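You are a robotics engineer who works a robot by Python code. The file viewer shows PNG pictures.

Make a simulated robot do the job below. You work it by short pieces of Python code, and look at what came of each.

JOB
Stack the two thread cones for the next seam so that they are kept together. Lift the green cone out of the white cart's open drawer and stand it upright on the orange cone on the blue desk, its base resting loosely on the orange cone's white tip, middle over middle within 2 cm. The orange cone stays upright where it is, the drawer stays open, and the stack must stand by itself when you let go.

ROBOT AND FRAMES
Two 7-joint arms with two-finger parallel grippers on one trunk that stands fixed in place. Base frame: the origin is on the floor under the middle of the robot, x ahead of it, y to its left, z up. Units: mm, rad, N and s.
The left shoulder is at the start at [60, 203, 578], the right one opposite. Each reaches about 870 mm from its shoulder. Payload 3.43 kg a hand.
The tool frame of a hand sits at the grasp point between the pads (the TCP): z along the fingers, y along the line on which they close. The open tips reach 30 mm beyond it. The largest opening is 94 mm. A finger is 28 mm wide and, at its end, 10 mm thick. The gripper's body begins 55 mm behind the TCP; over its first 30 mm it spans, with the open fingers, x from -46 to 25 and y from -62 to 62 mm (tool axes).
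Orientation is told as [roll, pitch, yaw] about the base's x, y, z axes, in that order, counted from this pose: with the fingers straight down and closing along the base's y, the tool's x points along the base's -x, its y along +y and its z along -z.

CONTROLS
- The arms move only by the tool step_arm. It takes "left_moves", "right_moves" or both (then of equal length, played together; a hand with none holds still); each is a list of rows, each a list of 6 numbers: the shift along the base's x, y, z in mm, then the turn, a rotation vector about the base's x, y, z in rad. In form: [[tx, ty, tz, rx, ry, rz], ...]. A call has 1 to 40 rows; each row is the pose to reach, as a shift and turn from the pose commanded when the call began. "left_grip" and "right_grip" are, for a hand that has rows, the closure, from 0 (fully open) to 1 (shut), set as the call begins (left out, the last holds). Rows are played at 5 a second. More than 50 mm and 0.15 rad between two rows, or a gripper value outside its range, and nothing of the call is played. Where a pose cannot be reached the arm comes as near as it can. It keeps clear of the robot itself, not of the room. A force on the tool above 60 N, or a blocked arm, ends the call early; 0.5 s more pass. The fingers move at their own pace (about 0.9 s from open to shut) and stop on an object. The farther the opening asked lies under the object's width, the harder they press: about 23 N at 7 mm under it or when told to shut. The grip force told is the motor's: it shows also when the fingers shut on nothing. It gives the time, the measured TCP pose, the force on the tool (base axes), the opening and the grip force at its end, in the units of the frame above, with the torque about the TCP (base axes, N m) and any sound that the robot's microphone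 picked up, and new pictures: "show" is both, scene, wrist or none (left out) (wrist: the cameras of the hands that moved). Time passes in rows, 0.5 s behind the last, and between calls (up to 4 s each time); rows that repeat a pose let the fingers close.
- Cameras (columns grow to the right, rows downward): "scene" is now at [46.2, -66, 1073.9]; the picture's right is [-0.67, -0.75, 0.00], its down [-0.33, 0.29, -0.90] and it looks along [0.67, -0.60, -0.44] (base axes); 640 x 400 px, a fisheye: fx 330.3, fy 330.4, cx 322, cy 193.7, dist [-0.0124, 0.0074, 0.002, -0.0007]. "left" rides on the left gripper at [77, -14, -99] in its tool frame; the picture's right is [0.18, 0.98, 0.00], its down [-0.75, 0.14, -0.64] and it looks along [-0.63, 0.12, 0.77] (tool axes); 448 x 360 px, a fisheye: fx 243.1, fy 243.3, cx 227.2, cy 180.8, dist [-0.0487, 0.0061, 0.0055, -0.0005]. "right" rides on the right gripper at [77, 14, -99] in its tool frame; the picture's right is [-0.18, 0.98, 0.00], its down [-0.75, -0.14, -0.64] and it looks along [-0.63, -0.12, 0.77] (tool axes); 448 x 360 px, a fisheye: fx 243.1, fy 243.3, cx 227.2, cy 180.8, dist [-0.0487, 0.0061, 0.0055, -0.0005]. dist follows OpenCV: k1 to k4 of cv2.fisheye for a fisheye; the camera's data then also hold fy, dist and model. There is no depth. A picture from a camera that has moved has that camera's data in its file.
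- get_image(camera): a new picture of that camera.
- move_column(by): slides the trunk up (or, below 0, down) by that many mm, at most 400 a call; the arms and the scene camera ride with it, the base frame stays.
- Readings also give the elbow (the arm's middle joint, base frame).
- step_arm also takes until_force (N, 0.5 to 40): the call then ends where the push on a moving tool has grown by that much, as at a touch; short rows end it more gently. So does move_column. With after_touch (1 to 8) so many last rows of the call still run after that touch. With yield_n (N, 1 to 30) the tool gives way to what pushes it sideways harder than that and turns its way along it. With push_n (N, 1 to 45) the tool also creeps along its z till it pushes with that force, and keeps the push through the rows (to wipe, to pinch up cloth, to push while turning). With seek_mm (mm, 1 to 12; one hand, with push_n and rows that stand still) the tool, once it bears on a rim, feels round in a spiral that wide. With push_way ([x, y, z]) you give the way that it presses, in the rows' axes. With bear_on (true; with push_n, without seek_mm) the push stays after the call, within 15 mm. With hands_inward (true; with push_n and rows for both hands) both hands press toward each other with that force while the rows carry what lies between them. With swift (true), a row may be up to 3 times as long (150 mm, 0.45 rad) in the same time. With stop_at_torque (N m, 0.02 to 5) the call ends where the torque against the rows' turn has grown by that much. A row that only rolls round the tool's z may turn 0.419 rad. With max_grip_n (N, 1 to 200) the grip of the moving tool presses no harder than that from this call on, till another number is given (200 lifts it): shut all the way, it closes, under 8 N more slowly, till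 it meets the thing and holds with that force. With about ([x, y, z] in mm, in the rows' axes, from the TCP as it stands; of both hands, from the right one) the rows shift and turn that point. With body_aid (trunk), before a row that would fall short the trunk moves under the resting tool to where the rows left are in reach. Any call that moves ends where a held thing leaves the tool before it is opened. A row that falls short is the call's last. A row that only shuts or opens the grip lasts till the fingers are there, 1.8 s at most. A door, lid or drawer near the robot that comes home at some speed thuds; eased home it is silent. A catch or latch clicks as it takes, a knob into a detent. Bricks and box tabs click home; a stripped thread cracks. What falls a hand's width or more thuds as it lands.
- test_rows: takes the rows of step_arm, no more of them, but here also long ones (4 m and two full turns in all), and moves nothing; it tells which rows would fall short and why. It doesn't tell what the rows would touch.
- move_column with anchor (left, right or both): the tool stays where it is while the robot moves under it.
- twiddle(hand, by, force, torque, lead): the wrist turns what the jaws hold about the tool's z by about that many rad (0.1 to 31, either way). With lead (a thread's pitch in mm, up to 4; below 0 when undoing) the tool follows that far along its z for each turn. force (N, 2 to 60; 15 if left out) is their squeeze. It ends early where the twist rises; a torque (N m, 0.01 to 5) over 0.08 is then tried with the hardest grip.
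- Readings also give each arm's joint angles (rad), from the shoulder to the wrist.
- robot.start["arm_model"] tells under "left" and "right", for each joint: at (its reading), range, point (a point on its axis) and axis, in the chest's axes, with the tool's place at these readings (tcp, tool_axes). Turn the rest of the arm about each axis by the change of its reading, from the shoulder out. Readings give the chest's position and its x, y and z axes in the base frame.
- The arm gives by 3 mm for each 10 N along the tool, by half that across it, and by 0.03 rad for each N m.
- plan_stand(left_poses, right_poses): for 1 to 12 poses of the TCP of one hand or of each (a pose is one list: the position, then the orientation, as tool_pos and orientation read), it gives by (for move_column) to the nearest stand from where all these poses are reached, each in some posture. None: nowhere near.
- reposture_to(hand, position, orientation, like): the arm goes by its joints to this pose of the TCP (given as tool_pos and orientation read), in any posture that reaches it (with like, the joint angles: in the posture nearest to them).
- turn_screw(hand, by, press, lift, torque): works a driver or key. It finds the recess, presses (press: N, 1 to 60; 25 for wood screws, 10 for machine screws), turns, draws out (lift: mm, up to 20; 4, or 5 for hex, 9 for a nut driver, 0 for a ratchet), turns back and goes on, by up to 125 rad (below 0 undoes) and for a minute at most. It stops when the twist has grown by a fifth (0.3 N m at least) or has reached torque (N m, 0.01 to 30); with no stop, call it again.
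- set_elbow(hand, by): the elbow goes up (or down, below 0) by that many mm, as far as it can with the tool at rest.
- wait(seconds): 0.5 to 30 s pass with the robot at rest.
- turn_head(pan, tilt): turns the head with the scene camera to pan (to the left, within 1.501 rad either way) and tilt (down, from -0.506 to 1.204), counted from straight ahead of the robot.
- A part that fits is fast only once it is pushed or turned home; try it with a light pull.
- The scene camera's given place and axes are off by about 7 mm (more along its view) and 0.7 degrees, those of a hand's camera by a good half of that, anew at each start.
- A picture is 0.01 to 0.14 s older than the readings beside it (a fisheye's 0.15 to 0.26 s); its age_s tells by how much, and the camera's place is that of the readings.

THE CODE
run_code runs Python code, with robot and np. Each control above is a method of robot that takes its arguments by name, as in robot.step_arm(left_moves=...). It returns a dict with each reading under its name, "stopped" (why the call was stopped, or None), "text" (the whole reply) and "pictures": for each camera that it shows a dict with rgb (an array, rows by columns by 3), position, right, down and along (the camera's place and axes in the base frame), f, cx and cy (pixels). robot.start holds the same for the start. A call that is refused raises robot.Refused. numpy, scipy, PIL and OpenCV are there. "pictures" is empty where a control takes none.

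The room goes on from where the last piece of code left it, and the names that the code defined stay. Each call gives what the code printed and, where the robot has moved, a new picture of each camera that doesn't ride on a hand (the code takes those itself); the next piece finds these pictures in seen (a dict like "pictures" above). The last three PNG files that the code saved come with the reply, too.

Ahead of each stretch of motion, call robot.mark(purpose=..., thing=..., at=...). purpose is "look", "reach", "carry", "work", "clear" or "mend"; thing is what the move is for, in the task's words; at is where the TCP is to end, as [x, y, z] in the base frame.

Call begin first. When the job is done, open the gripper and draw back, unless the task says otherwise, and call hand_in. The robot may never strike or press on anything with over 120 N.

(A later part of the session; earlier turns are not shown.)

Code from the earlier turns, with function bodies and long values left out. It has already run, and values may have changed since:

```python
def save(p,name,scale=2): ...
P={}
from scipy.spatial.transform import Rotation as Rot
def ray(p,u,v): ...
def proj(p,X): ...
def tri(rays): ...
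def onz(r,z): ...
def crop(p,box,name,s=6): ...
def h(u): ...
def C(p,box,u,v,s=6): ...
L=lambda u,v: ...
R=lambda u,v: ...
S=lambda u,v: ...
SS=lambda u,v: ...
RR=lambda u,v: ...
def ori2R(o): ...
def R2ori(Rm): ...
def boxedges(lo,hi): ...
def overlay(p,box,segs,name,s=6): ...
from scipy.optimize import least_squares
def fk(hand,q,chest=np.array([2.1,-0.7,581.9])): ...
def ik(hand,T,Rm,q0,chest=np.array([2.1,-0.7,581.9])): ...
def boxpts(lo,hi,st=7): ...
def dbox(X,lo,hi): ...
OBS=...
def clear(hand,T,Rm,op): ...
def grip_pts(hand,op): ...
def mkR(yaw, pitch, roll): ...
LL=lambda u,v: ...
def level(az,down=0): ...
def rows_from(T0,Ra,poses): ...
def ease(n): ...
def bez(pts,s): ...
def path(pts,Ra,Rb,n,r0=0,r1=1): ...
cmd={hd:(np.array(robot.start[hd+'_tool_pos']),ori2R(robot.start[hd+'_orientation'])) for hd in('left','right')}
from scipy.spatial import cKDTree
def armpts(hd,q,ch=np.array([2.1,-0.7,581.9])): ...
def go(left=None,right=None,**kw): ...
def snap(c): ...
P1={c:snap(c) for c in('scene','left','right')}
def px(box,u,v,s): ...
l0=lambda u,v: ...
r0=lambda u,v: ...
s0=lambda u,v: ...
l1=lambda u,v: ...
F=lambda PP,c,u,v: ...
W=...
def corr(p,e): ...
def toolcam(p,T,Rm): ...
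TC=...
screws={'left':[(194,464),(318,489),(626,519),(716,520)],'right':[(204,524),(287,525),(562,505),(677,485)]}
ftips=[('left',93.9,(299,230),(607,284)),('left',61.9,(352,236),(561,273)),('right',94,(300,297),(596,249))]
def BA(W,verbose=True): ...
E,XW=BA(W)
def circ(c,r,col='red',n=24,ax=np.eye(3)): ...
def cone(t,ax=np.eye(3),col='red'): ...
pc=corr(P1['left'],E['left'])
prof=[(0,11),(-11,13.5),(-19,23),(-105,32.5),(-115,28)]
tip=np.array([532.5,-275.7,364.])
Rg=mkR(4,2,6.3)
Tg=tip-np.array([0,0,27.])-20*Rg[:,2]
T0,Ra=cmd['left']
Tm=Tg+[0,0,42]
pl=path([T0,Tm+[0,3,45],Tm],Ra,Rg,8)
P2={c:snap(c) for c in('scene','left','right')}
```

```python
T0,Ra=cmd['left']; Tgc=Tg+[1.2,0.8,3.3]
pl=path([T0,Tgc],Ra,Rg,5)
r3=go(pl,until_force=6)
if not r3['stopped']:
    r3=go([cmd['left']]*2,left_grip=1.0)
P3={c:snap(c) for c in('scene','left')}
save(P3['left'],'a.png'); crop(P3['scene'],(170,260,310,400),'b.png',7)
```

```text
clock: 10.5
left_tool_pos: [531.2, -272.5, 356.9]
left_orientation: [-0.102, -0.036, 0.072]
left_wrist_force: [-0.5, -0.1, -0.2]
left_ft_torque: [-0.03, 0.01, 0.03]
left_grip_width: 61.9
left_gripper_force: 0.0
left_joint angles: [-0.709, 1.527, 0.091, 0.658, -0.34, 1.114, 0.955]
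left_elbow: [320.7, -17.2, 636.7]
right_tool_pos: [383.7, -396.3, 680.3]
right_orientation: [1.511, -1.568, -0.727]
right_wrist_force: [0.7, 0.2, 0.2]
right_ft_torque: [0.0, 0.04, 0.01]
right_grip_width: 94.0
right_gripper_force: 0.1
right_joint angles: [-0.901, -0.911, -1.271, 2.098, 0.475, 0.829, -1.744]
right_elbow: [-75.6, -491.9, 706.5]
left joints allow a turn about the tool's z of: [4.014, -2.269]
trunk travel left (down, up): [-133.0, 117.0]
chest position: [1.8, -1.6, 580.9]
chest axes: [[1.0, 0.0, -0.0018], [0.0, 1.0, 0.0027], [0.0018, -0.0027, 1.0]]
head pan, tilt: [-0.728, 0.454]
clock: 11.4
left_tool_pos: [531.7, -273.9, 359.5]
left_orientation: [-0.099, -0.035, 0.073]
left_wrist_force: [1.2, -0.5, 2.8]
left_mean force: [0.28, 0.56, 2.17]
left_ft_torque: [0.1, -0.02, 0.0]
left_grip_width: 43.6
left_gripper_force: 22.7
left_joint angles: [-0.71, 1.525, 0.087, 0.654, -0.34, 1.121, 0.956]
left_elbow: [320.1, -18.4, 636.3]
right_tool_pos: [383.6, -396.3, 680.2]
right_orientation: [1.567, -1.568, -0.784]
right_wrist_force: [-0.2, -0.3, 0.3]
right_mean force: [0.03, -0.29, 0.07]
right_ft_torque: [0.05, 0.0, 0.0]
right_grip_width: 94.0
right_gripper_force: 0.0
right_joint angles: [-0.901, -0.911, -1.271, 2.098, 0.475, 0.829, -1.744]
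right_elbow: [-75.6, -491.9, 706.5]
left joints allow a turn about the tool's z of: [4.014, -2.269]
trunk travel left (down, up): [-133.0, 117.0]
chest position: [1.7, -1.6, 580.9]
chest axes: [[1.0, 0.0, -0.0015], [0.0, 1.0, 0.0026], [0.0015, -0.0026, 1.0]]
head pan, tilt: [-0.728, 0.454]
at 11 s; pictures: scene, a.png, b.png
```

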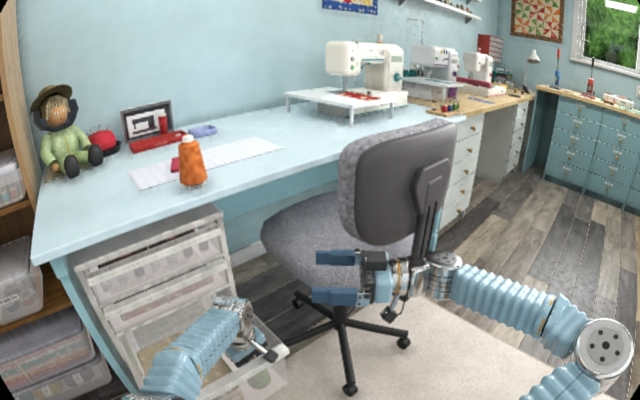

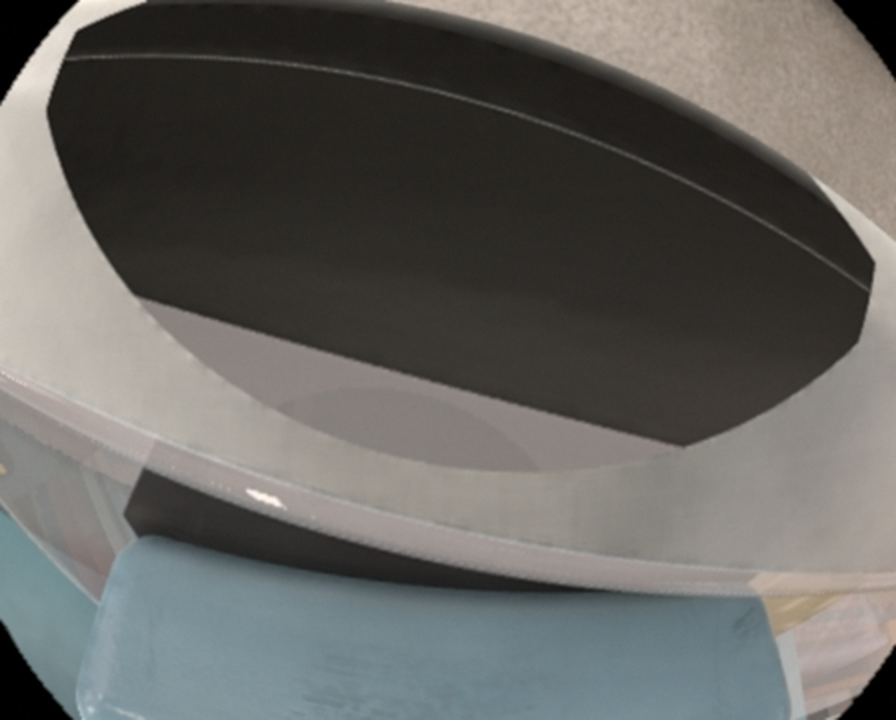

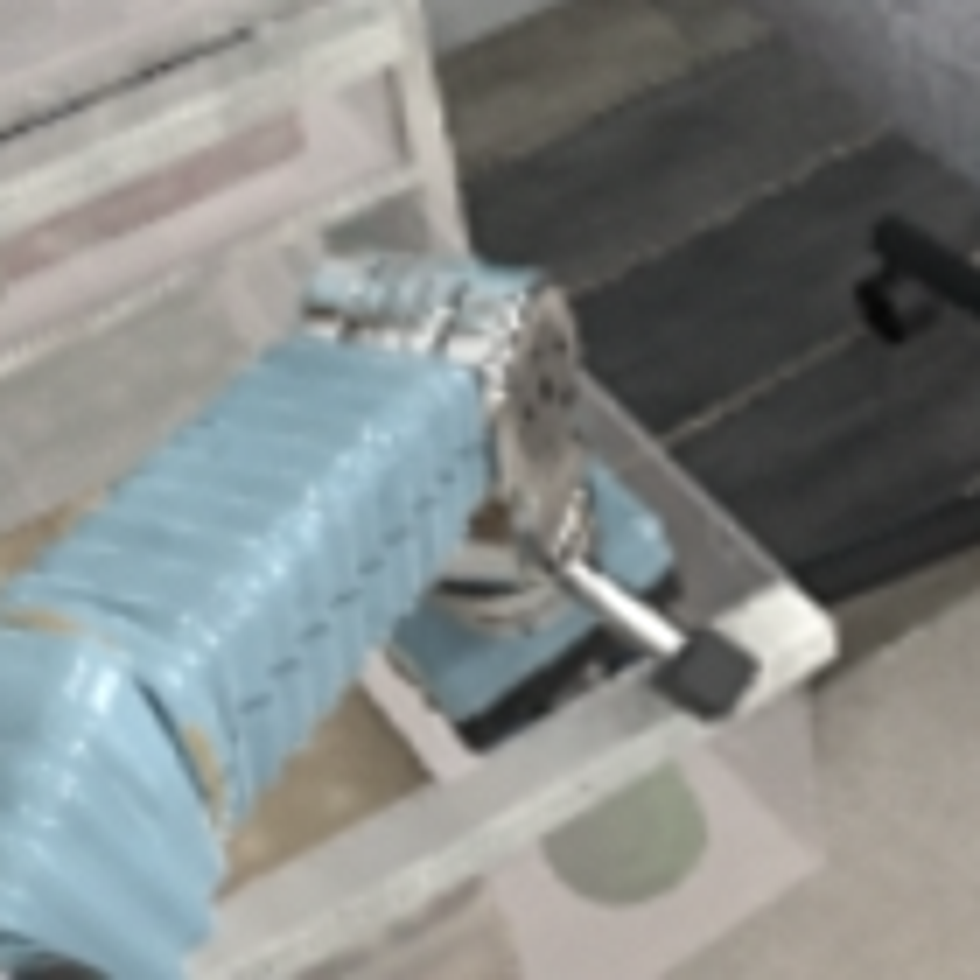

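```python
robot.mark(purpose='carry',thing='green cone',at=[532.,-273.,470.])
r4=robot.move_column(by=112); print(r4['text'])
dz=r4['chest position'][2]-r3['chest position'][2]
for hd in cmd: cmd[hd]=(cmd[hd][0]+[0,0,dz],cmd[hd][1])
P4={c:snap(c) for c in('scene','left')}
t4=tip+np.array(r4['left_tool_pos'])-np.array(r3['left_tool_pos'])
overlay(corr(P4['left'],E['left']),(100,40,350,280),cone(t4),'a.png',4)
overlay(corr(P4['scene'],E['scene']),(170,260,310,400),cone(t4),'b.png',7)
```

```text
clock: 13.4
left_tool_pos: [533.3, -272.1, 468.6]
left_orientation: [-0.109, -0.036, 0.071]
left_wrist_force: [-0.1, 0.2, -1.7]
left_ft_torque: [-0.02, 0.0, -0.01]
left_grip_width: 43.2
left_gripper_force: 21.8
left_joint angles: [-0.696, 1.518, 0.119, 0.675, -0.37, 1.103, 0.965]
left_elbow: [322.9, -14.6, 747.8]
right_tool_pos: [384.8, -395.9, 790.8]
right_orientation: [1.481, -1.568, -0.696]
right_wrist_force: [0.0, -0.5, 0.1]
right_ft_torque: [-0.01, -0.02, 0.02]
right_grip_width: 94.0
right_gripper_force: 0.0
right_joint angles: [-0.899, -0.909, -1.271, 2.098, 0.476, 0.831, -1.744]
right_elbow: [-77.2, -490.6, 816.2]
trunk travel left (down, up): [-245.0, 5.0]
chest position: [0.2, -1.5, 693.2]
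chest axes: [[1.0, 0.0, -0.0018], [0.0, 1.0, 0.0027], [0.0018, -0.0027, 1.0]]
head pan, tilt: [-0.728, 0.454]
at 13 s; pictures: scene, a.png, b.png
```

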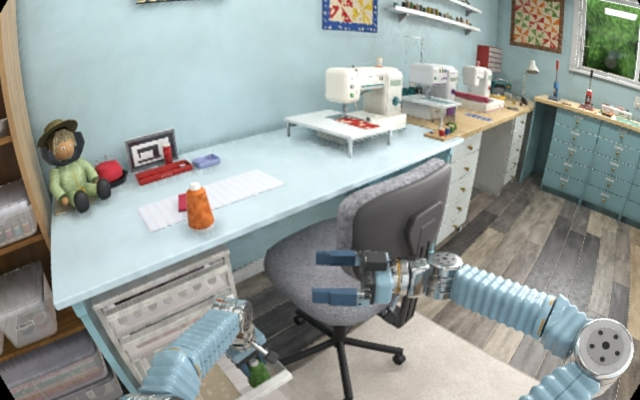

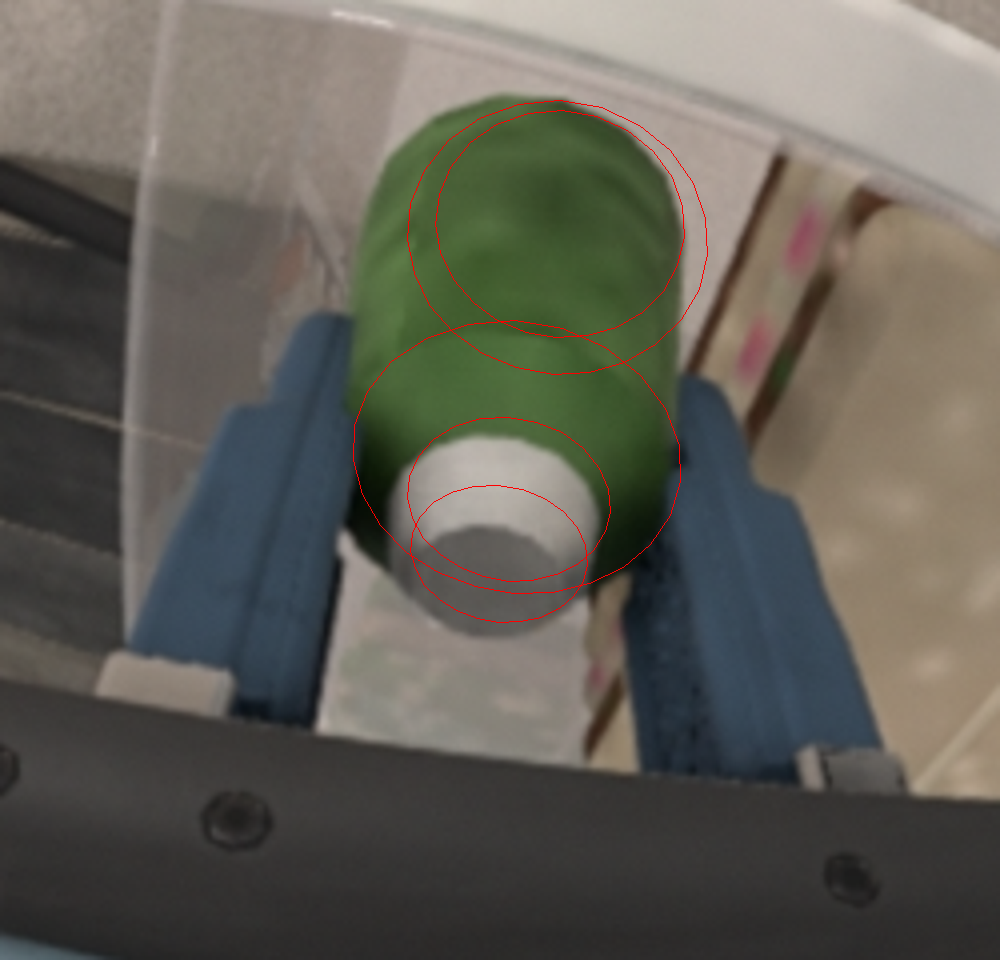

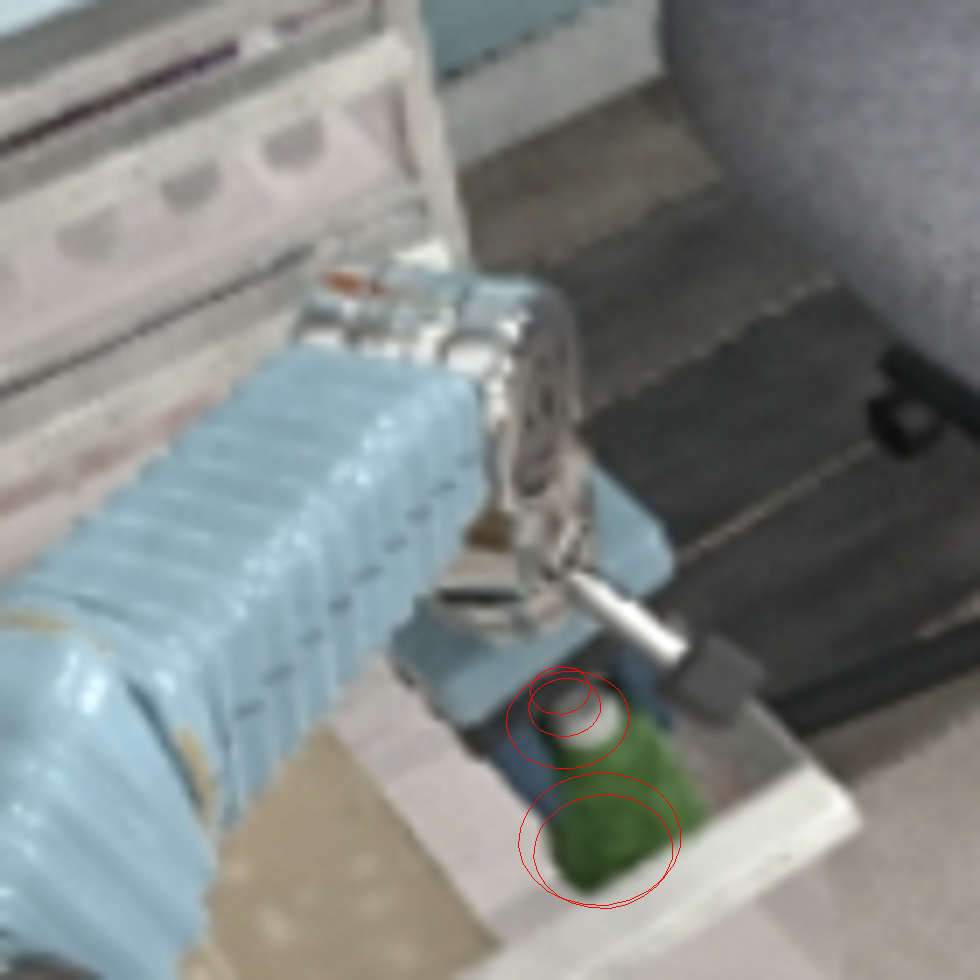

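```python
T0,Ra=cmd['left']; Th=np.array([488,-145,815.]); Rh=mkR(4,2.5,3)
pl=path([T0,T0+[0,0,110],T0+[-5,60,190],Th],Ra,Rh,18)
print(robot.test_rows(left_moves=rows_from(T0,Ra,pl))['text'])
for T,Rm in pl[:9]:
    b=T+[0,-9,-112]; a=np.linspace(0,2*np.pi,24); X=b+np.c_[33*np.cos(a),33*np.sin(a),0*a]
    print(T.round(),round(np.linalg.norm(T-205*Rm[:,2]-[60,202,690])),[round(float(dbox(X,*OBS[k]).min()),1) for k in('front','side','fabric')])
```

```text
every row is in reach
[ 533. -273.  475.] 649 [14.2, 24.3, 33.8]
[ 533. -273.  484.] 649 [14.1, 24.5, 33.6]
[ 533. -272.  496.] 648 [14.1, 25.3, 33.7]
[ 533. -270.  513.] 648 [13.9, 27.1, 39.2]
[ 532. -267.  532.] 647 [13.4, 30.4, 51.4]
[ 531. -262.  554.] 645 [16.6, 37.1, 68.6]
[ 530. -254.  577.] 643 [35.9, 54.6, 89.5]
[ 528. -245.  602.] 640 [59.6, 78.4, 113.0]
[ 525. -234.  628.] 636 [85.0, 105.5, 138.8]
at 13 s; pictures: scene
```

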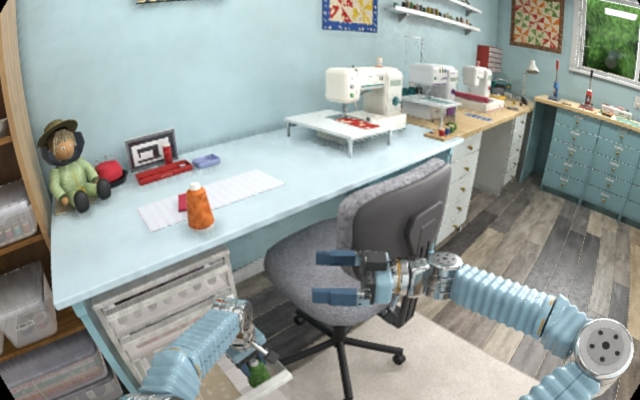

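```python
T1,Rb=cmd['right']; Rr=level(50); Trp=Th+[0,-2,-58]-80*Rr[:,2]
pr=[cmd['right']]*10+path([T1,T1+[5,70,-15],Trp-50*Rr[:,2],Trp],Rb,Rr,12); pl2=pl+[pl[-1]]*4
gl=grip_pts('left',46); gr=grip_pts('right',94)
d=[round(cKDTree(a[0]+gl@a[1].T).query(b[0]+gr@b[1].T)[0].min()) for a,b in zip(pl2,pr)]
t=robot.test_rows(left_moves=rows_from(T0,Ra,pl2),right_moves=rows_from(T1,Rb,pr))['text']; print(d,t)
if min(d)>20 and 'every row' in t:
    robot.mark(purpose='carry',thing='green cone',at=list(map(float,Th)))
    r5=go(pl2,pr)
    P5={c:snap(c) for c in('scene','left','right')}
    for c in P5: save(P5[c],c+'5.png')
```

```text
[149, 145, 141, 137, 136, 125, 110, 99, 94, 99, 103, 101, 96, 96, 102, 106, 91, 74, 57, 47, 41, 39] every row is in reach
clock: 18.1
left_tool_pos: [487.4, -145.4, 812.3]
left_orientation: [-0.049, -0.042, 0.068]
left_wrist_force: [-0.1, 0.1, -1.1]
left_ft_torque: [-0.01, 0.0, -0.01]
left_grip_width: 43.2
left_gripper_force: 21.8
left_joint angles: [-0.752, 0.836, 0.108, 0.895, -0.318, 1.609, 0.911]
left_elbow: [262.3, 91.0, 945.3]
right_tool_pos: [434.4, -209.6, 757.2]
right_orientation: [-1.946, -1.569, 2.818]
right_wrist_force: [0.4, -0.1, -0.3]
right_ft_torque: [0.03, 0.0, 0.02]
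right_grip_width: 94.0
right_gripper_force: 0.0
right_joint angles: [-1.361, -1.028, -1.349, 2.435, 0.546, 0.188, -1.885]
right_elbow: [36.3, -537.9, 761.4]
left joints allow a turn about the tool's z of: [4.189, -2.269]
right joints allow a turn about the tool's z of: [5.585, -2.793]
trunk travel left (down, up): [-245.0, 5.0]
chest position: [0.3, -1.0, 693.3]
chest axes: [[1.0, 0.0, -0.002], [0.0, 1.0, 0.002], [0.002, -0.002, 1.0]]
head pan, tilt: [-0.728, 0.454]
at 18 s; pictures: scene, scene5.png, left5.png, right5.png
```

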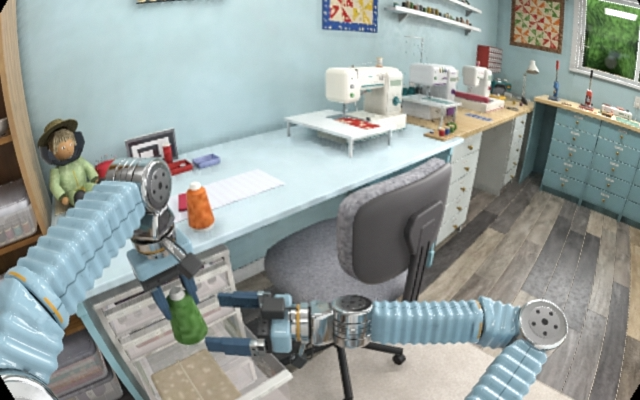

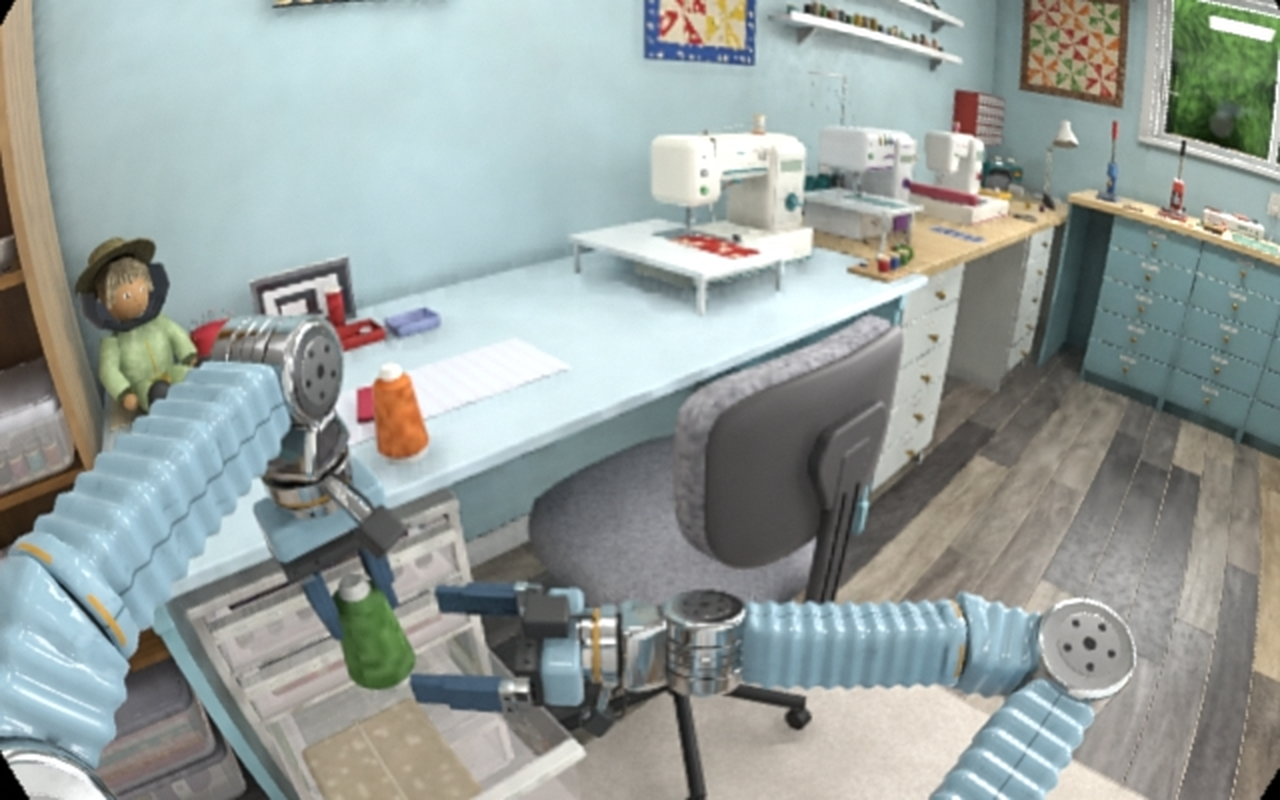

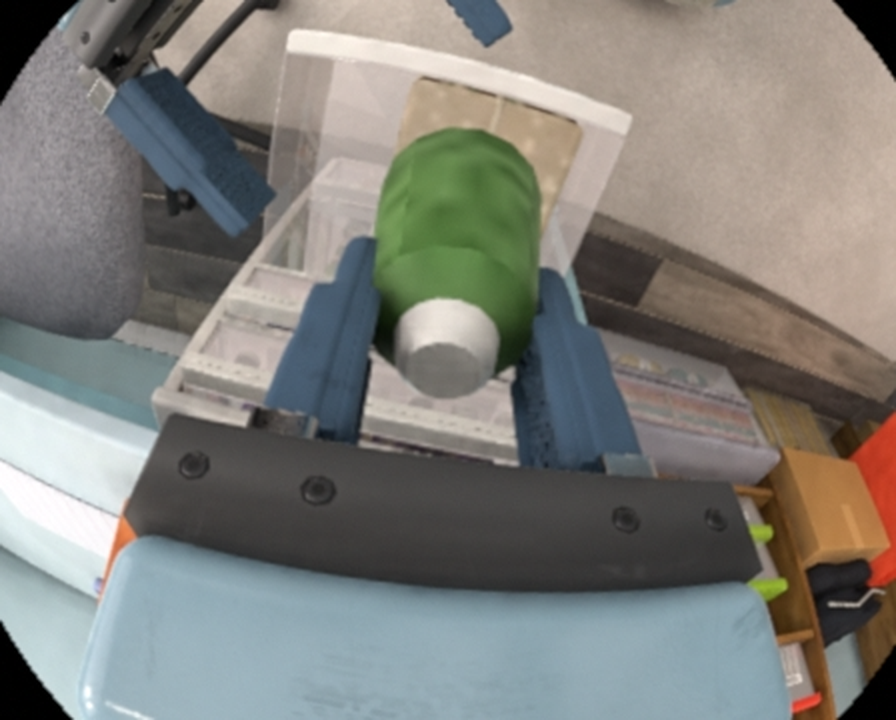

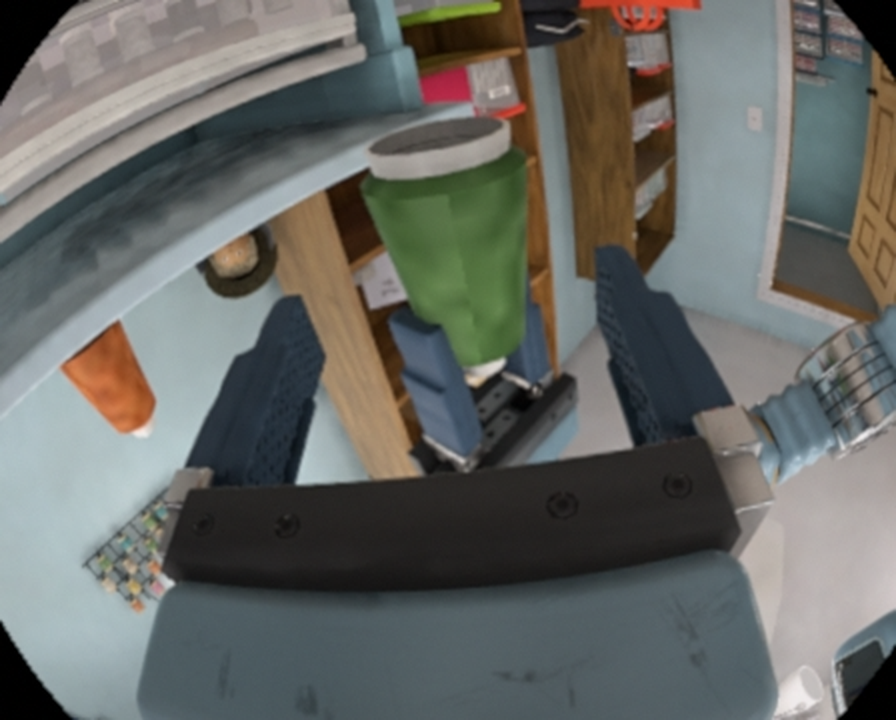

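```python
t5=tip+np.array(r5['left_tool_pos'])-np.array(r3['left_tool_pos'])+[0,-1,2]
print(t5)
overlay(corr(P5['right'],E['right']),(160,40,300,220),cone(t5),'a.png',6)
crop(P5['right'],(170,45,280,125),'b.png',10)
overlay(corr(P5['scene'],E['scene']),(140,265,290,365),cone(t5),'c.png',8)
```

```text
[ 488.2 -148.2  818.8]
at 18 s; pictures: a.png, b.png, c.png
```

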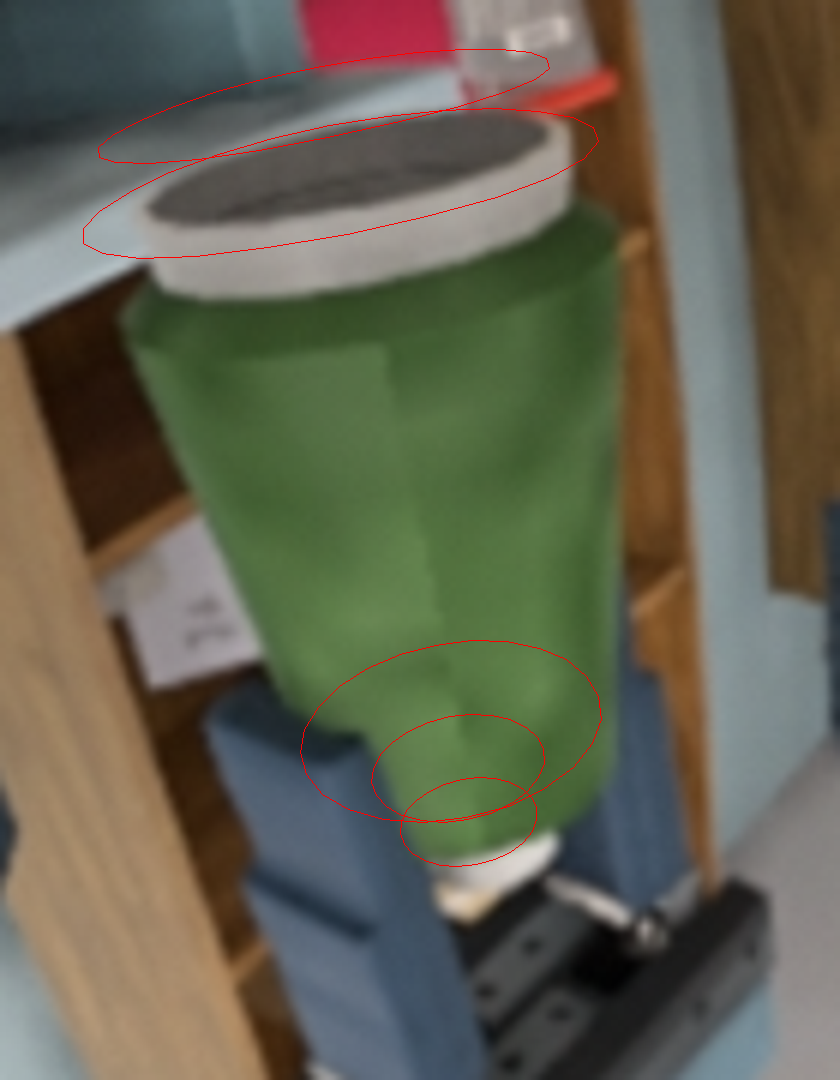

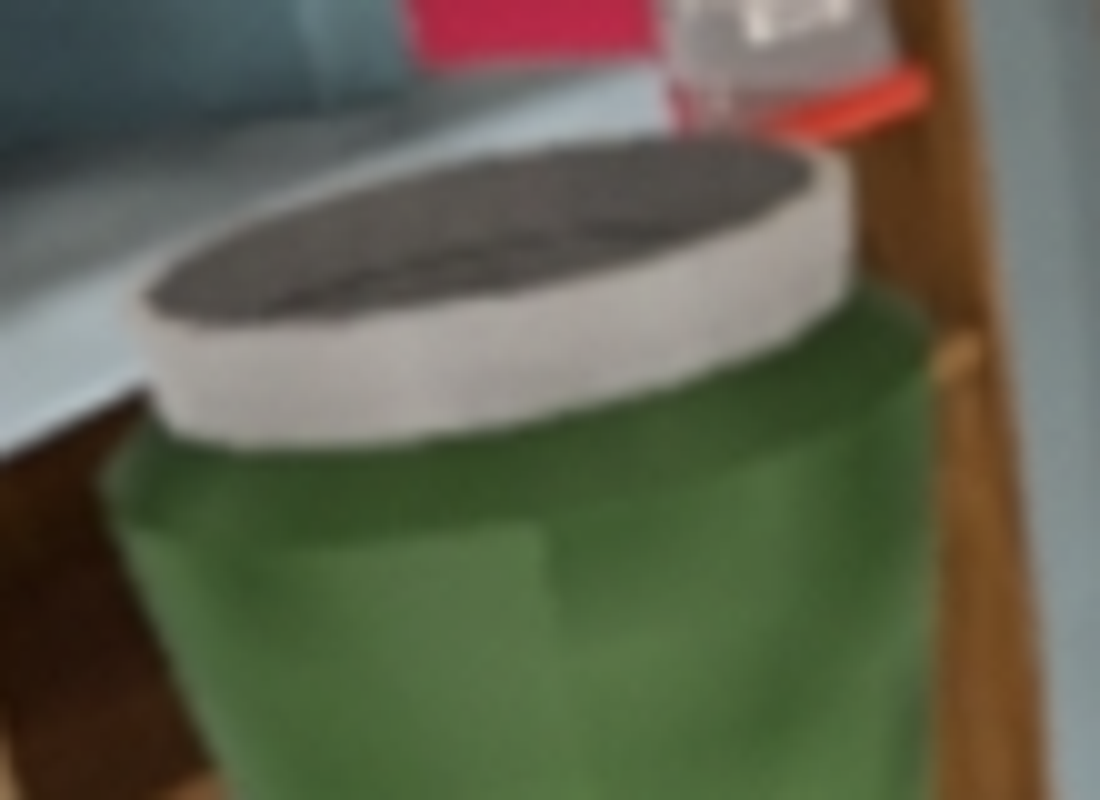

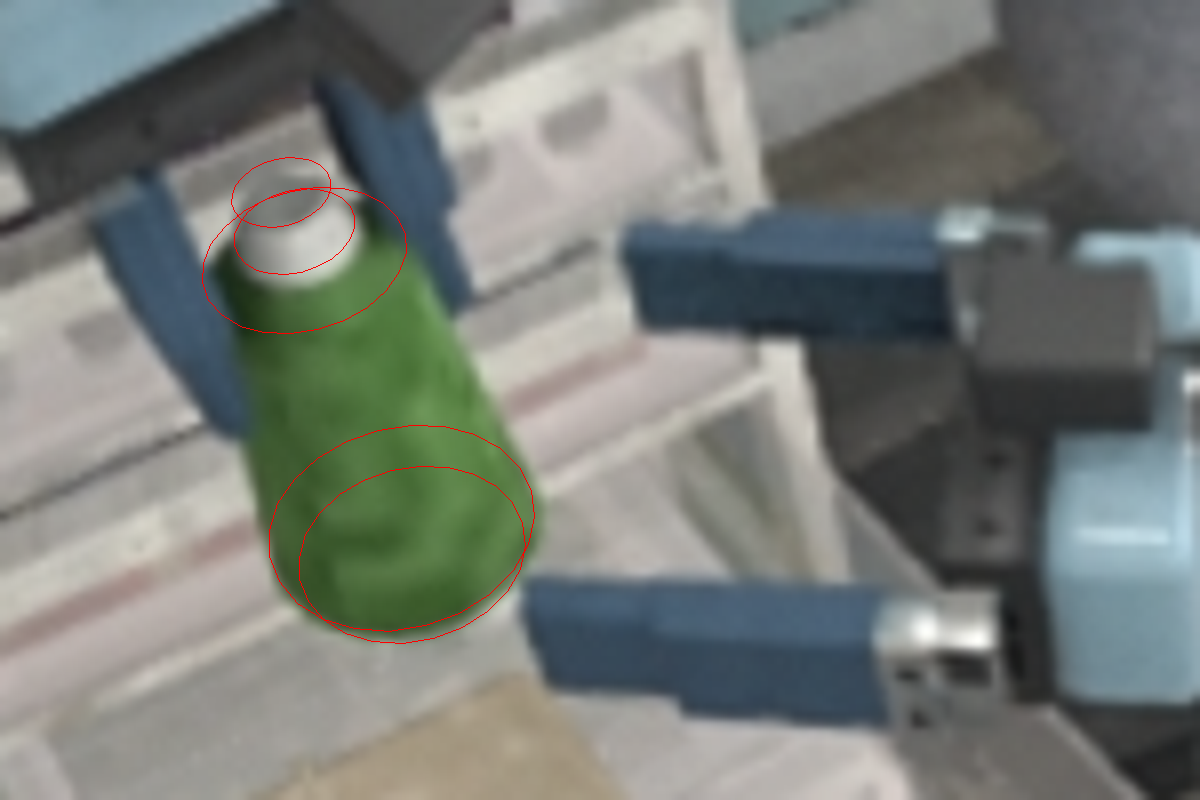

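```python
def fingers(r,hd):
    T=np.array(r[hd+'_tool_pos']);Rm=ori2R(r[hd+'_orientation']);w=r[hd+'_grip_width']/2
    return [(T+Rm@a,T+Rm@b,'yellow') for lo,hi in[((-12,w,0),(12,w+10,30)),((-12,-w-10,0),(12,-w,30))] for a,b in boxedges(lo,hi)]
overlay(corr(P5['left'],E['left']),(80,0,290,210),fingers(r5,'right'),'a.png',6)
overlay(corr(P5['right'],E['right']),(180,130,300,240),fingers(r5,'left'),'b.png',9)
overlay(corr(P5['right'],E['right']),(15,145,105,235),cone(XW['otip'],col='blue'),'c.png',10)
```

```text
at 18 s; pictures: a.png, b.png, c.png
```

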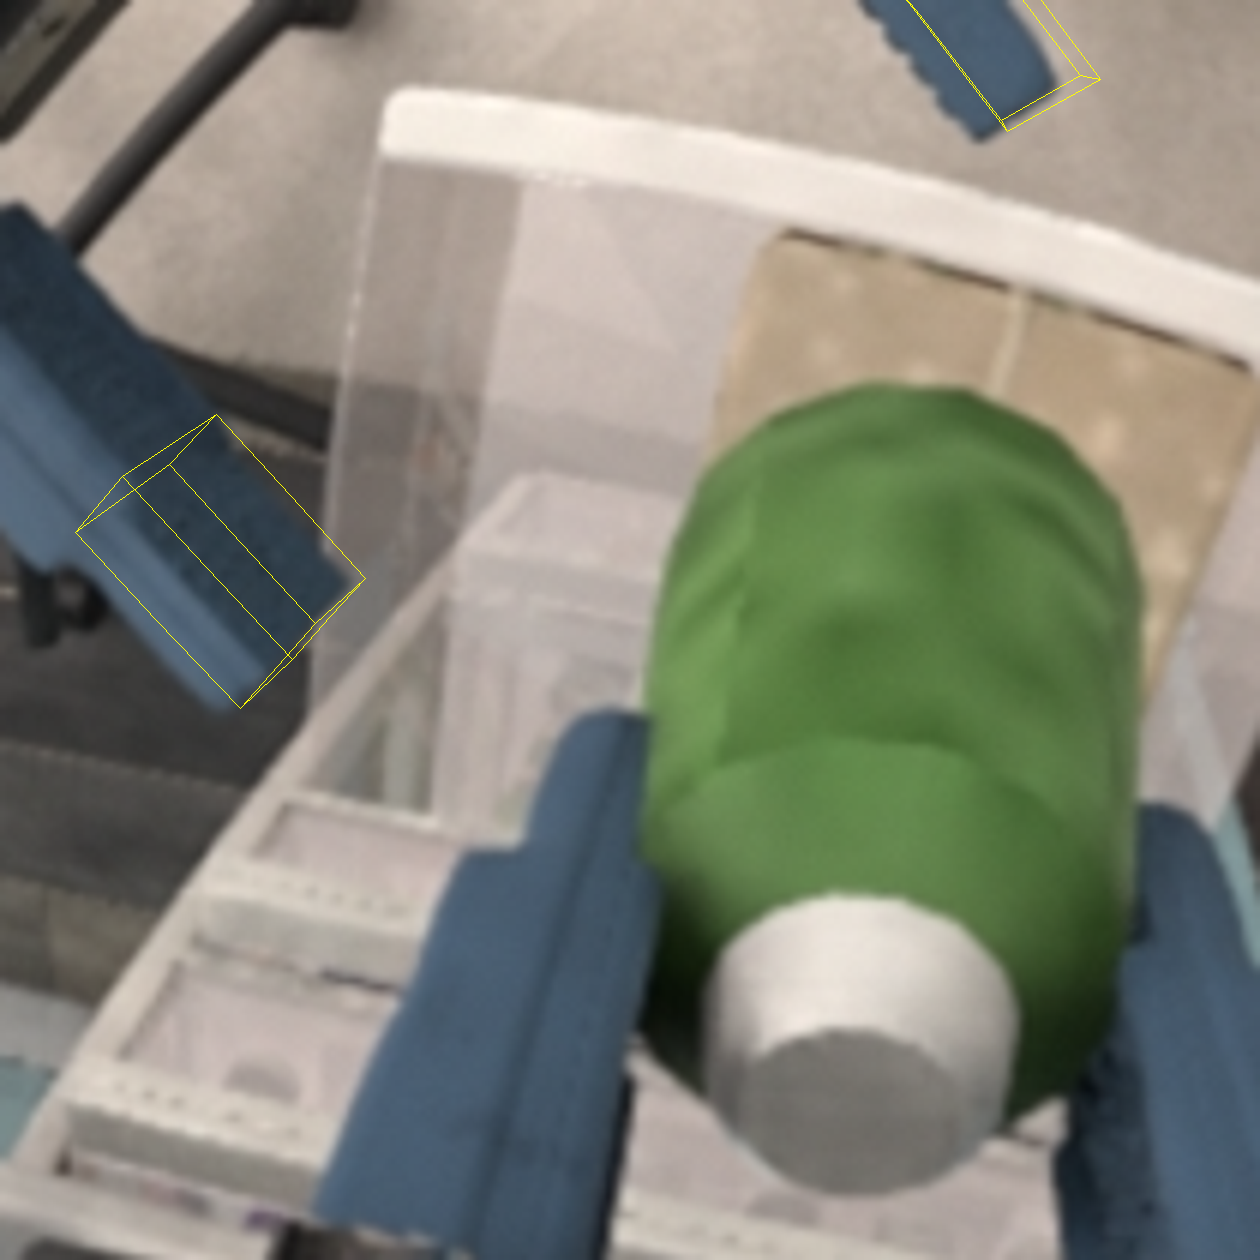

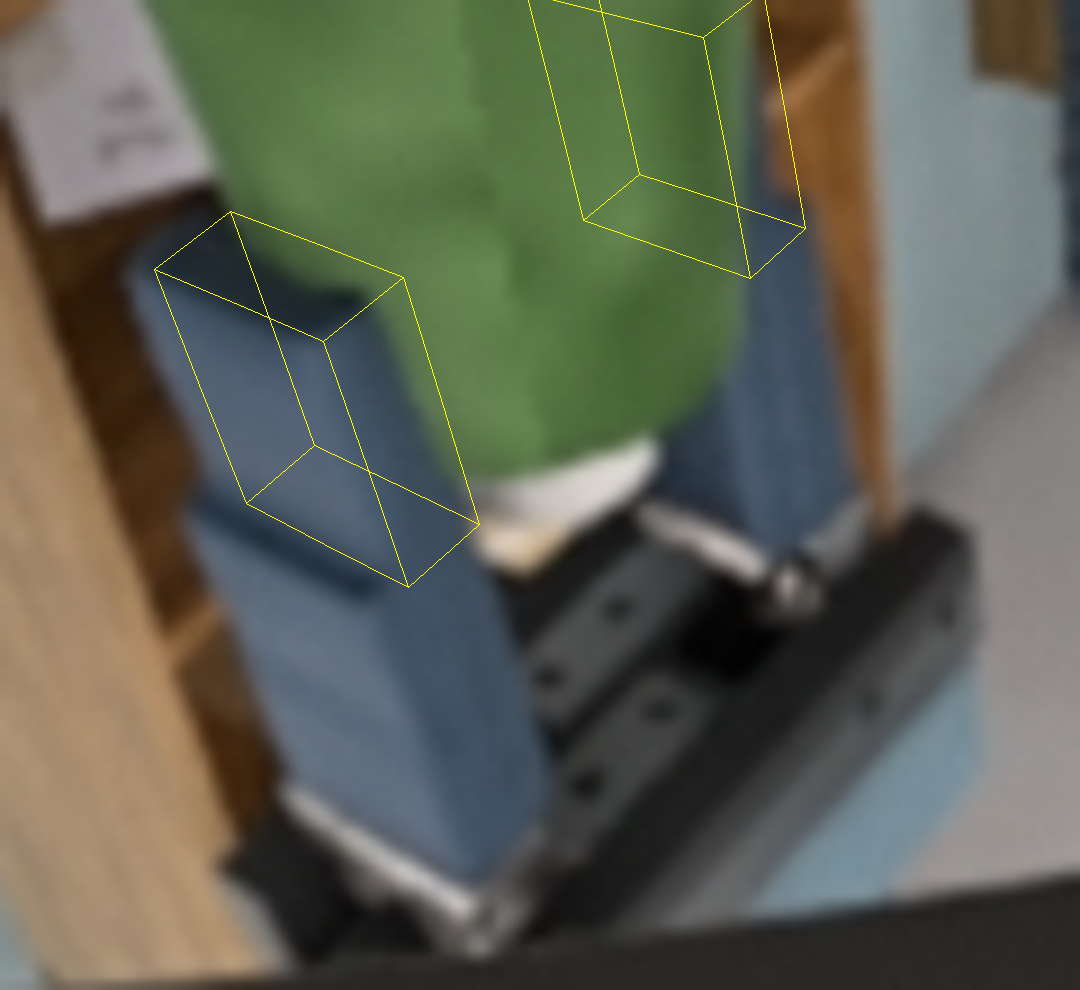

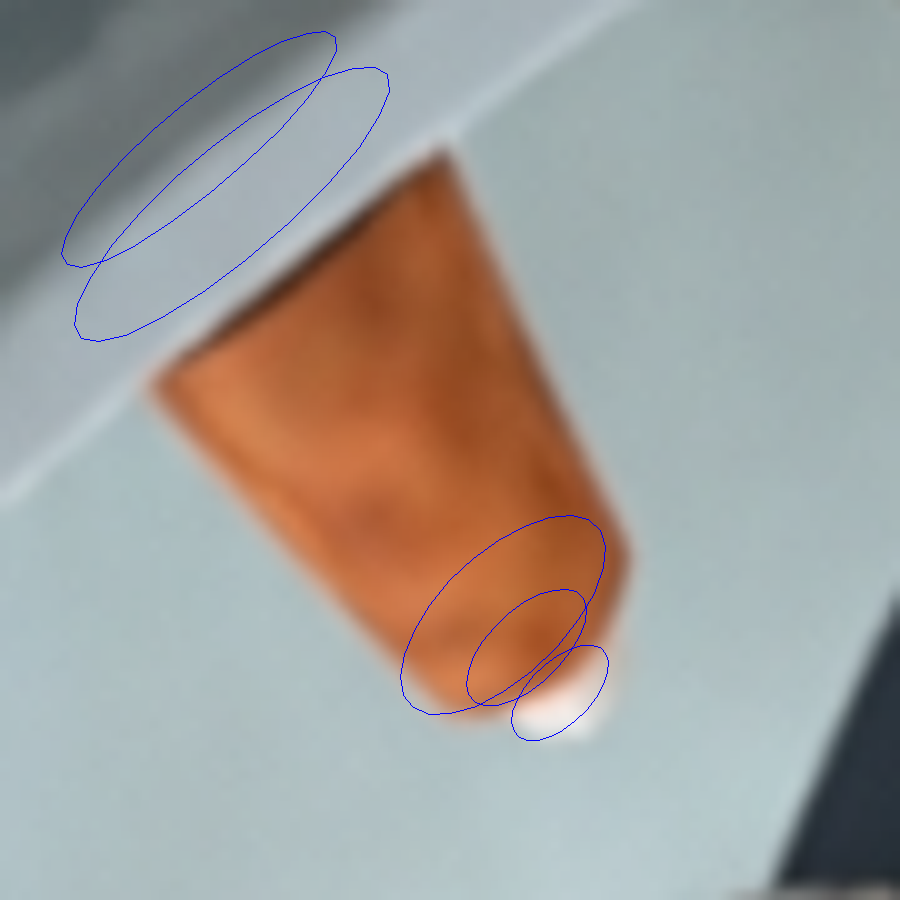

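```python
def axR(a): return Rot.from_rotvec([a[0],a[1],0]).as_matrix()
def projN(p,X):
    d=X-p['position']; x,y,z=d@p['right'],d@p['down'],d@p['along']
    r=np.hypot(x,y); t=np.arctan2(r,z); k=p['dist']; td=t*(1+k[0]*t**2+k[1]*t**4+k[2]*t**6+k[3]*t**8)
    return np.c_[p['cx']+p['f']*td*x/r,p['cy']+p['fy']*td*y/r]
AA=np.linspace(0,2*np.pi,121)
def ringres(p,t,A,zr,uvs):
    Q=projN(p,t+np.c_[zr[1]*np.cos(AA),zr[1]*np.sin(AA),np.full(121,zr[0])]@A.T); a=Q[:-1];d=Q[1:]-a; out=[]
    for uv in uvs:
        s=np.clip(((uv-a)*d).sum(1)/(d*d).sum(1),0,1); e=uv-a-d*s[:,None]; n=np.linalg.norm(e,axis=1); i=n.argmin()
        out.append(n[i]*np.sign(d[i,0]*e[i,1]-d[i,1]*e[i,0]))
    return out
def sideres(p,t,A,pf,uvs):
    out=[]; k=(pf[3][1]-pf[2][1])/(pf[3][0]-pf[2][0])
    for uv in uvs:
        o,d=ray(p,*uv); o=A.T@(o-t); d=A.T@d
        hh=np.hypot(d[0],d[1]); s0=-(o[:2]@d[:2])/hh**2; X=o+s0*d; b=np.hypot(X[0],X[1]); m=k*d[2]/hh
        out.append((b*np.sqrt(max(1-m*m,1e-6))-(pf[2][1]+k*(X[2]-pf[2][0])))/s0*p['f'])
    return out
def U(box,s,l): return [np.array(px(box,u,v,s)) for u,v in l]
EL={0:U((80,0),6,[(742,1090),(770,1050),(850,1026),(920,1045),(968,1110),(930,1175),(850,1195),(780,1170)]),
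 1:U((80,0),6,[(705,1010),(725,945),(790,903),(870,893),(950,915),(1005,965),(1020,1030)]),
 2:U((80,0),6,[(680,795),(740,762),(850,738),(950,745),(1030,785),(1090,835),(660,1060),(1050,1102)]),
 3:U((80,0),6,[(680,530),(720,460),(790,405),(880,380),(960,388),(1040,420),(1105,490),(1140,570)]),'s':U((80,0),6,[(648,660),(1140,700)])}
ER={5:U((170,45),10,[(130,297),(200,327),(340,324),(500,300),(660,254),(790,205),(838,162),(740,133),(600,141),(450,166),(300,208),(200,253)]),
 4:U((170,45),10,[(170,432),(280,450),(400,445),(560,415),(720,365),(820,320)]),
 3:U((170,45),10,[(103,490),(170,535),(300,548),(430,533),(540,520),(700,470),(850,410),(928,340)]),
 's':U((160,40),6,[(150,400),(200,520),(260,645),(620,350),(619,500),(617,650),(614,750)]),
 2:U((160,40),6,[(600,800),(555,830),(500,848),(440,857)]),0:U((160,40),6,[(490,890),(515,882),(545,865)])}
ES={3:U((140,265),8,[(275,585),(320,628),(390,640),(460,622),(520,575),(545,525)]),'s':U((140,265),8,[(245,450),(256,520),(466,350),(510,435)]),1:U((140,265),8,[(238,265),(290,288),(345,275),(365,240)])}
def coneres(p,t,A,pf,ED):
    r=[]
    for k,uvs in ED.items(): r+= sideres(p,t,A,pf,uvs) if k=='s' else ringres(p,t,A,pf[k],uvs)
    return r
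def pose(r,hd): return np.array(r[hd+'_tool_pos']),ori2R(r[hd+'_orientation'])
def worldcam(hd,T,Rm,e):
    q=dict(corr(TC[hd],e)); q['position']=T+Rm@q['position']
    for k in('right','down','along'): q[k]=Rm@q[k]
    return q
W['otip']+= [('right',P5['right'],px((15,145),572,697,10)),F(P5,'scene',389,370)]
W['hor']+=[('left',P5['left'],px((80,0),390,90,6))]; W['hir']+=[('left',P5['left'],px((80,0),380,152,6))]
W['hol']+=[F(P5,'left',632,116)]; W['hil']+=[F(P5,'left',626,135)]
names=list(W); X0=np.array([XW[k] for k in names])
TL,RL=pose(r5,'left');TR,RRm=pose(r5,'right')
def f(x,show=False):
    E={'left':x[0:6],'right':x[6:12],'scene':x[12:18]}; g=x[18:25]; dl=x[25:28]; t=x[28:31]; A=axR(x[31:33]); sh=x[33:44]; X=x[44:].reshape(-1,3); r=[]
    pf=[(0,sh[0])]+[(sh[i],sh[i+1]) for i in range(1,11,2)]
    for c,sp,sr in(('left',2.5,.005),('right',2.5,.005),('scene',5,.009)): r+=list(E[c][:3]/sp)+list(E[c][3:]/sr)
    r+=list(dl/1.5)
    for k,Xi in zip(names,X):
        rr=[(proj(corr(p,E[c]),Xi)-uv)/1.2 for c,p,uv in W[k]]; r+=list(np.ravel(rr))
        if show: print(k,Xi.round(1),np.linalg.norm(rr,axis=1).round(1))
    Sx=[(g[0],-g[1],g[2]),(g[0],-g[3],g[4]),(g[0],g[3],g[4]),(g[0],g[1],g[2])]; n0=len(r)
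    for c in screws:
        for s_,uv in zip(Sx,screws[c]): r+=list((proj(corr(TC[c],E[c]),s_)-h(np.array(uv)))/0.7)
    for c,w,a,b in ftips:
        for sg,uv in((-1,a),(1,b)): r+=list((proj(corr(TC[c],E[c]),(g[5],sg*w/2,g[6]))-h(np.array(uv)))/0.8)
    r.append((g[6]-29.5)/1); r.append((g[5]-11)/3)
    cl=worldcam('left',TL+dl,RL,E['left']); cr=worldcam('right',TR,RRm,E['right']); cs=corr(P5['scene'],E['scene']); n1=len(r)
    for cam,T,Rm,pt,uv in [(cl,TR,RRm,(g[5],-47,g[6]),px((80,0),352,585,6)),(cl,TR,RRm,(-g[5],-47,g[6]),px((80,0),272,668,6)),(cl,TR,RRm,(-g[5],47,g[6]),px((80,0),978,143,6)),
        (cr,TL+dl,RL,(g[5],-21.6,g[6]),px((180,130),372,288,9)),(cr,TL+dl,RL,Sx[3],px((180,130),945,612,9)),(cr,TL+dl,RL,Sx[2],px((180,130),870,700,9)),
        (cs,TR,RRm,(g[5],-47,g[6]),px((140,265),638,325,8)),(cs,TR,RRm,(-g[5],47,g[6]),px((140,265),528,578,8))]:
        r+=list(proj(cam,T+Rm@np.array(pt))-uv)
    n2=len(r)
    r+=coneres(cl,t,A,pf,EL)+coneres(cr,t,A,pf,ER)+coneres(cs,t,A,pf,ES)
    if show: print(np.round(r[n0:n1],1),np.round(r[n1:n2],1),np.round(r[n2:],1),g.round(1),{c:(E[c][:3].round(1),np.degrees(E[c][3:]).round(2)) for c in E},'dl',dl.round(1),'t',t.round(1),np.degrees(x[31:33]).round(1),np.round(pf,1),sep='\n'); return E,t,A,pf,dict(zip(names,X))
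    return np.array(r)
x0=np.r_[E['left'],E['right'],E['scene'],[21,39,-61,21.5,-61,11.6,29],0,0,0,t5+[0,0,1],0.02,-0.02,[11,-11,13.5,-19,23,-97,32.5,-102,27,-110,28],X0.ravel()]
s=least_squares(f,x0,loss='soft_l1',x_scale='jac',max_nfev=60)
E2,gt,gA,prof,XW2=f(s.x,True)
overlay(worldcam('right',TR,RRm,E2['right']),(160,40,300,220),cone(gt,gA),'a.png',6)
```

```text
gtip [ 530.4 -276.4  367.9] [0.1 0.6 0.2]
hor [ 456.7 -338.9  434.3] [0.2 0.9 1.5 0.4 0.7]
hir [ 478.6 -337.6  436.8] [0.6 0.3 0.9 0.5 0.7]
hol [456.    5.5 436.7] [0.2 0.1 0.3]
hil [479.3   6.1 438.4] [0.6 0.4 0.5]
fbr [ 721.6 -212.6  373.1] [0.2 0.7 0.5]
fsb [ 721.  -117.5  381.6] [0.1 0.1 0.2]
fspot [ 641.1 -174.2  384.5] [0.1 0.3 0.4]
fspot2 [537.4 -75.  371.8] [0.9 1.2 2.  2.1]
caster [ 436.2 -560.4   11. ] [0.2 0.4 0.1]
hub [ 658.5 -728.2   73.5] [0.7 0.1 0.5]
cartTR [ 723.9 -356.   682.3] [0.2 0.2]
otip [ 732.5 -301.5  882.5] [0.5 0.5 0.3 1.1]
[-0.3  1.  -0.2  0.5 -0.  -0.8 -0.2 -1.7  0.   0.3  0.   0.4 -0.1 -0.3
 -0.1 -0.3  0.4  0.6  0.2 -0.6  0.4  0.9 -0.7 -0.2 -0.  -0.5 -0.3  0.1
 -1.   0.4]
[-0.3  0.3  0.4  0.3  0.  -0.8  1.4 -0.5  0.5 -0.1  0.1  0.2 -0.   0.9
 -0.1 -0.2]
[ 0.1 -0.  -0.1 -0.1  0.1 -0.2  0.1 -0.1 -0.1  0.5 -0.  -0.2 -0.   0.
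 -0.3  0.2 -0.5 -0.6  0.3 -0.1  0.7  0.   0.1 -0.7 -0.3  0.1  0.3 -0.
  0.2 -0.7 -0.3  0.6 -0.3  0.   0.7  0.1 -0.3  0.4  0.3 -0.9 -0.2  0.2
  0.3  0.4  0.7 -4.9 -0.2  2.2  2.5  0.3 -2.7  0.5  0.3 -0.5 -0.2 -0.8
  0.2  0.3  0.4  0.1  0.5 -0.2 -0.2 -0.2 -0.2 -0.3 -0.7  0.   0.6  0.3
  0.2  0.3 -1.1  0.7  1.   0.7  0.4  0.4  0.9 -0.   0.7  0.4  0.3  0.6
 -0.5  0.4  0.5]
[ 22.5  38.9 -62.6  21.4 -62.6  12.2  28.5]
{'left': (array([-0.4,  0.7,  3.1]), array([ 0.21,  0.54, -0.26])), 'right': (array([ 1.8, -3.6, -4.1]), array([-0.12,  0.15, -0.3 ])), 'scene': (array([-1.7, -2.3, 18.4]), array([-0.14,  0.73, -0.1 ]))}
dl
[-0.8 -1.   0.1]
t
[ 482.5 -148.2  826.2]
[-0.1 -0.5]
[[ 0.00000000e+00  8.60000000e+00]
 [-1.08000000e+01  1.29000000e+01]
 [-1.89000000e+01  2.22000000e+01]
 [-9.92000000e+01  3.19000000e+01]
 [ 6.00096594e+07  2.05510695e+08]
 [-1.12400000e+02  2.63000000e+01]]
at 18 s; pictures: a.png
```

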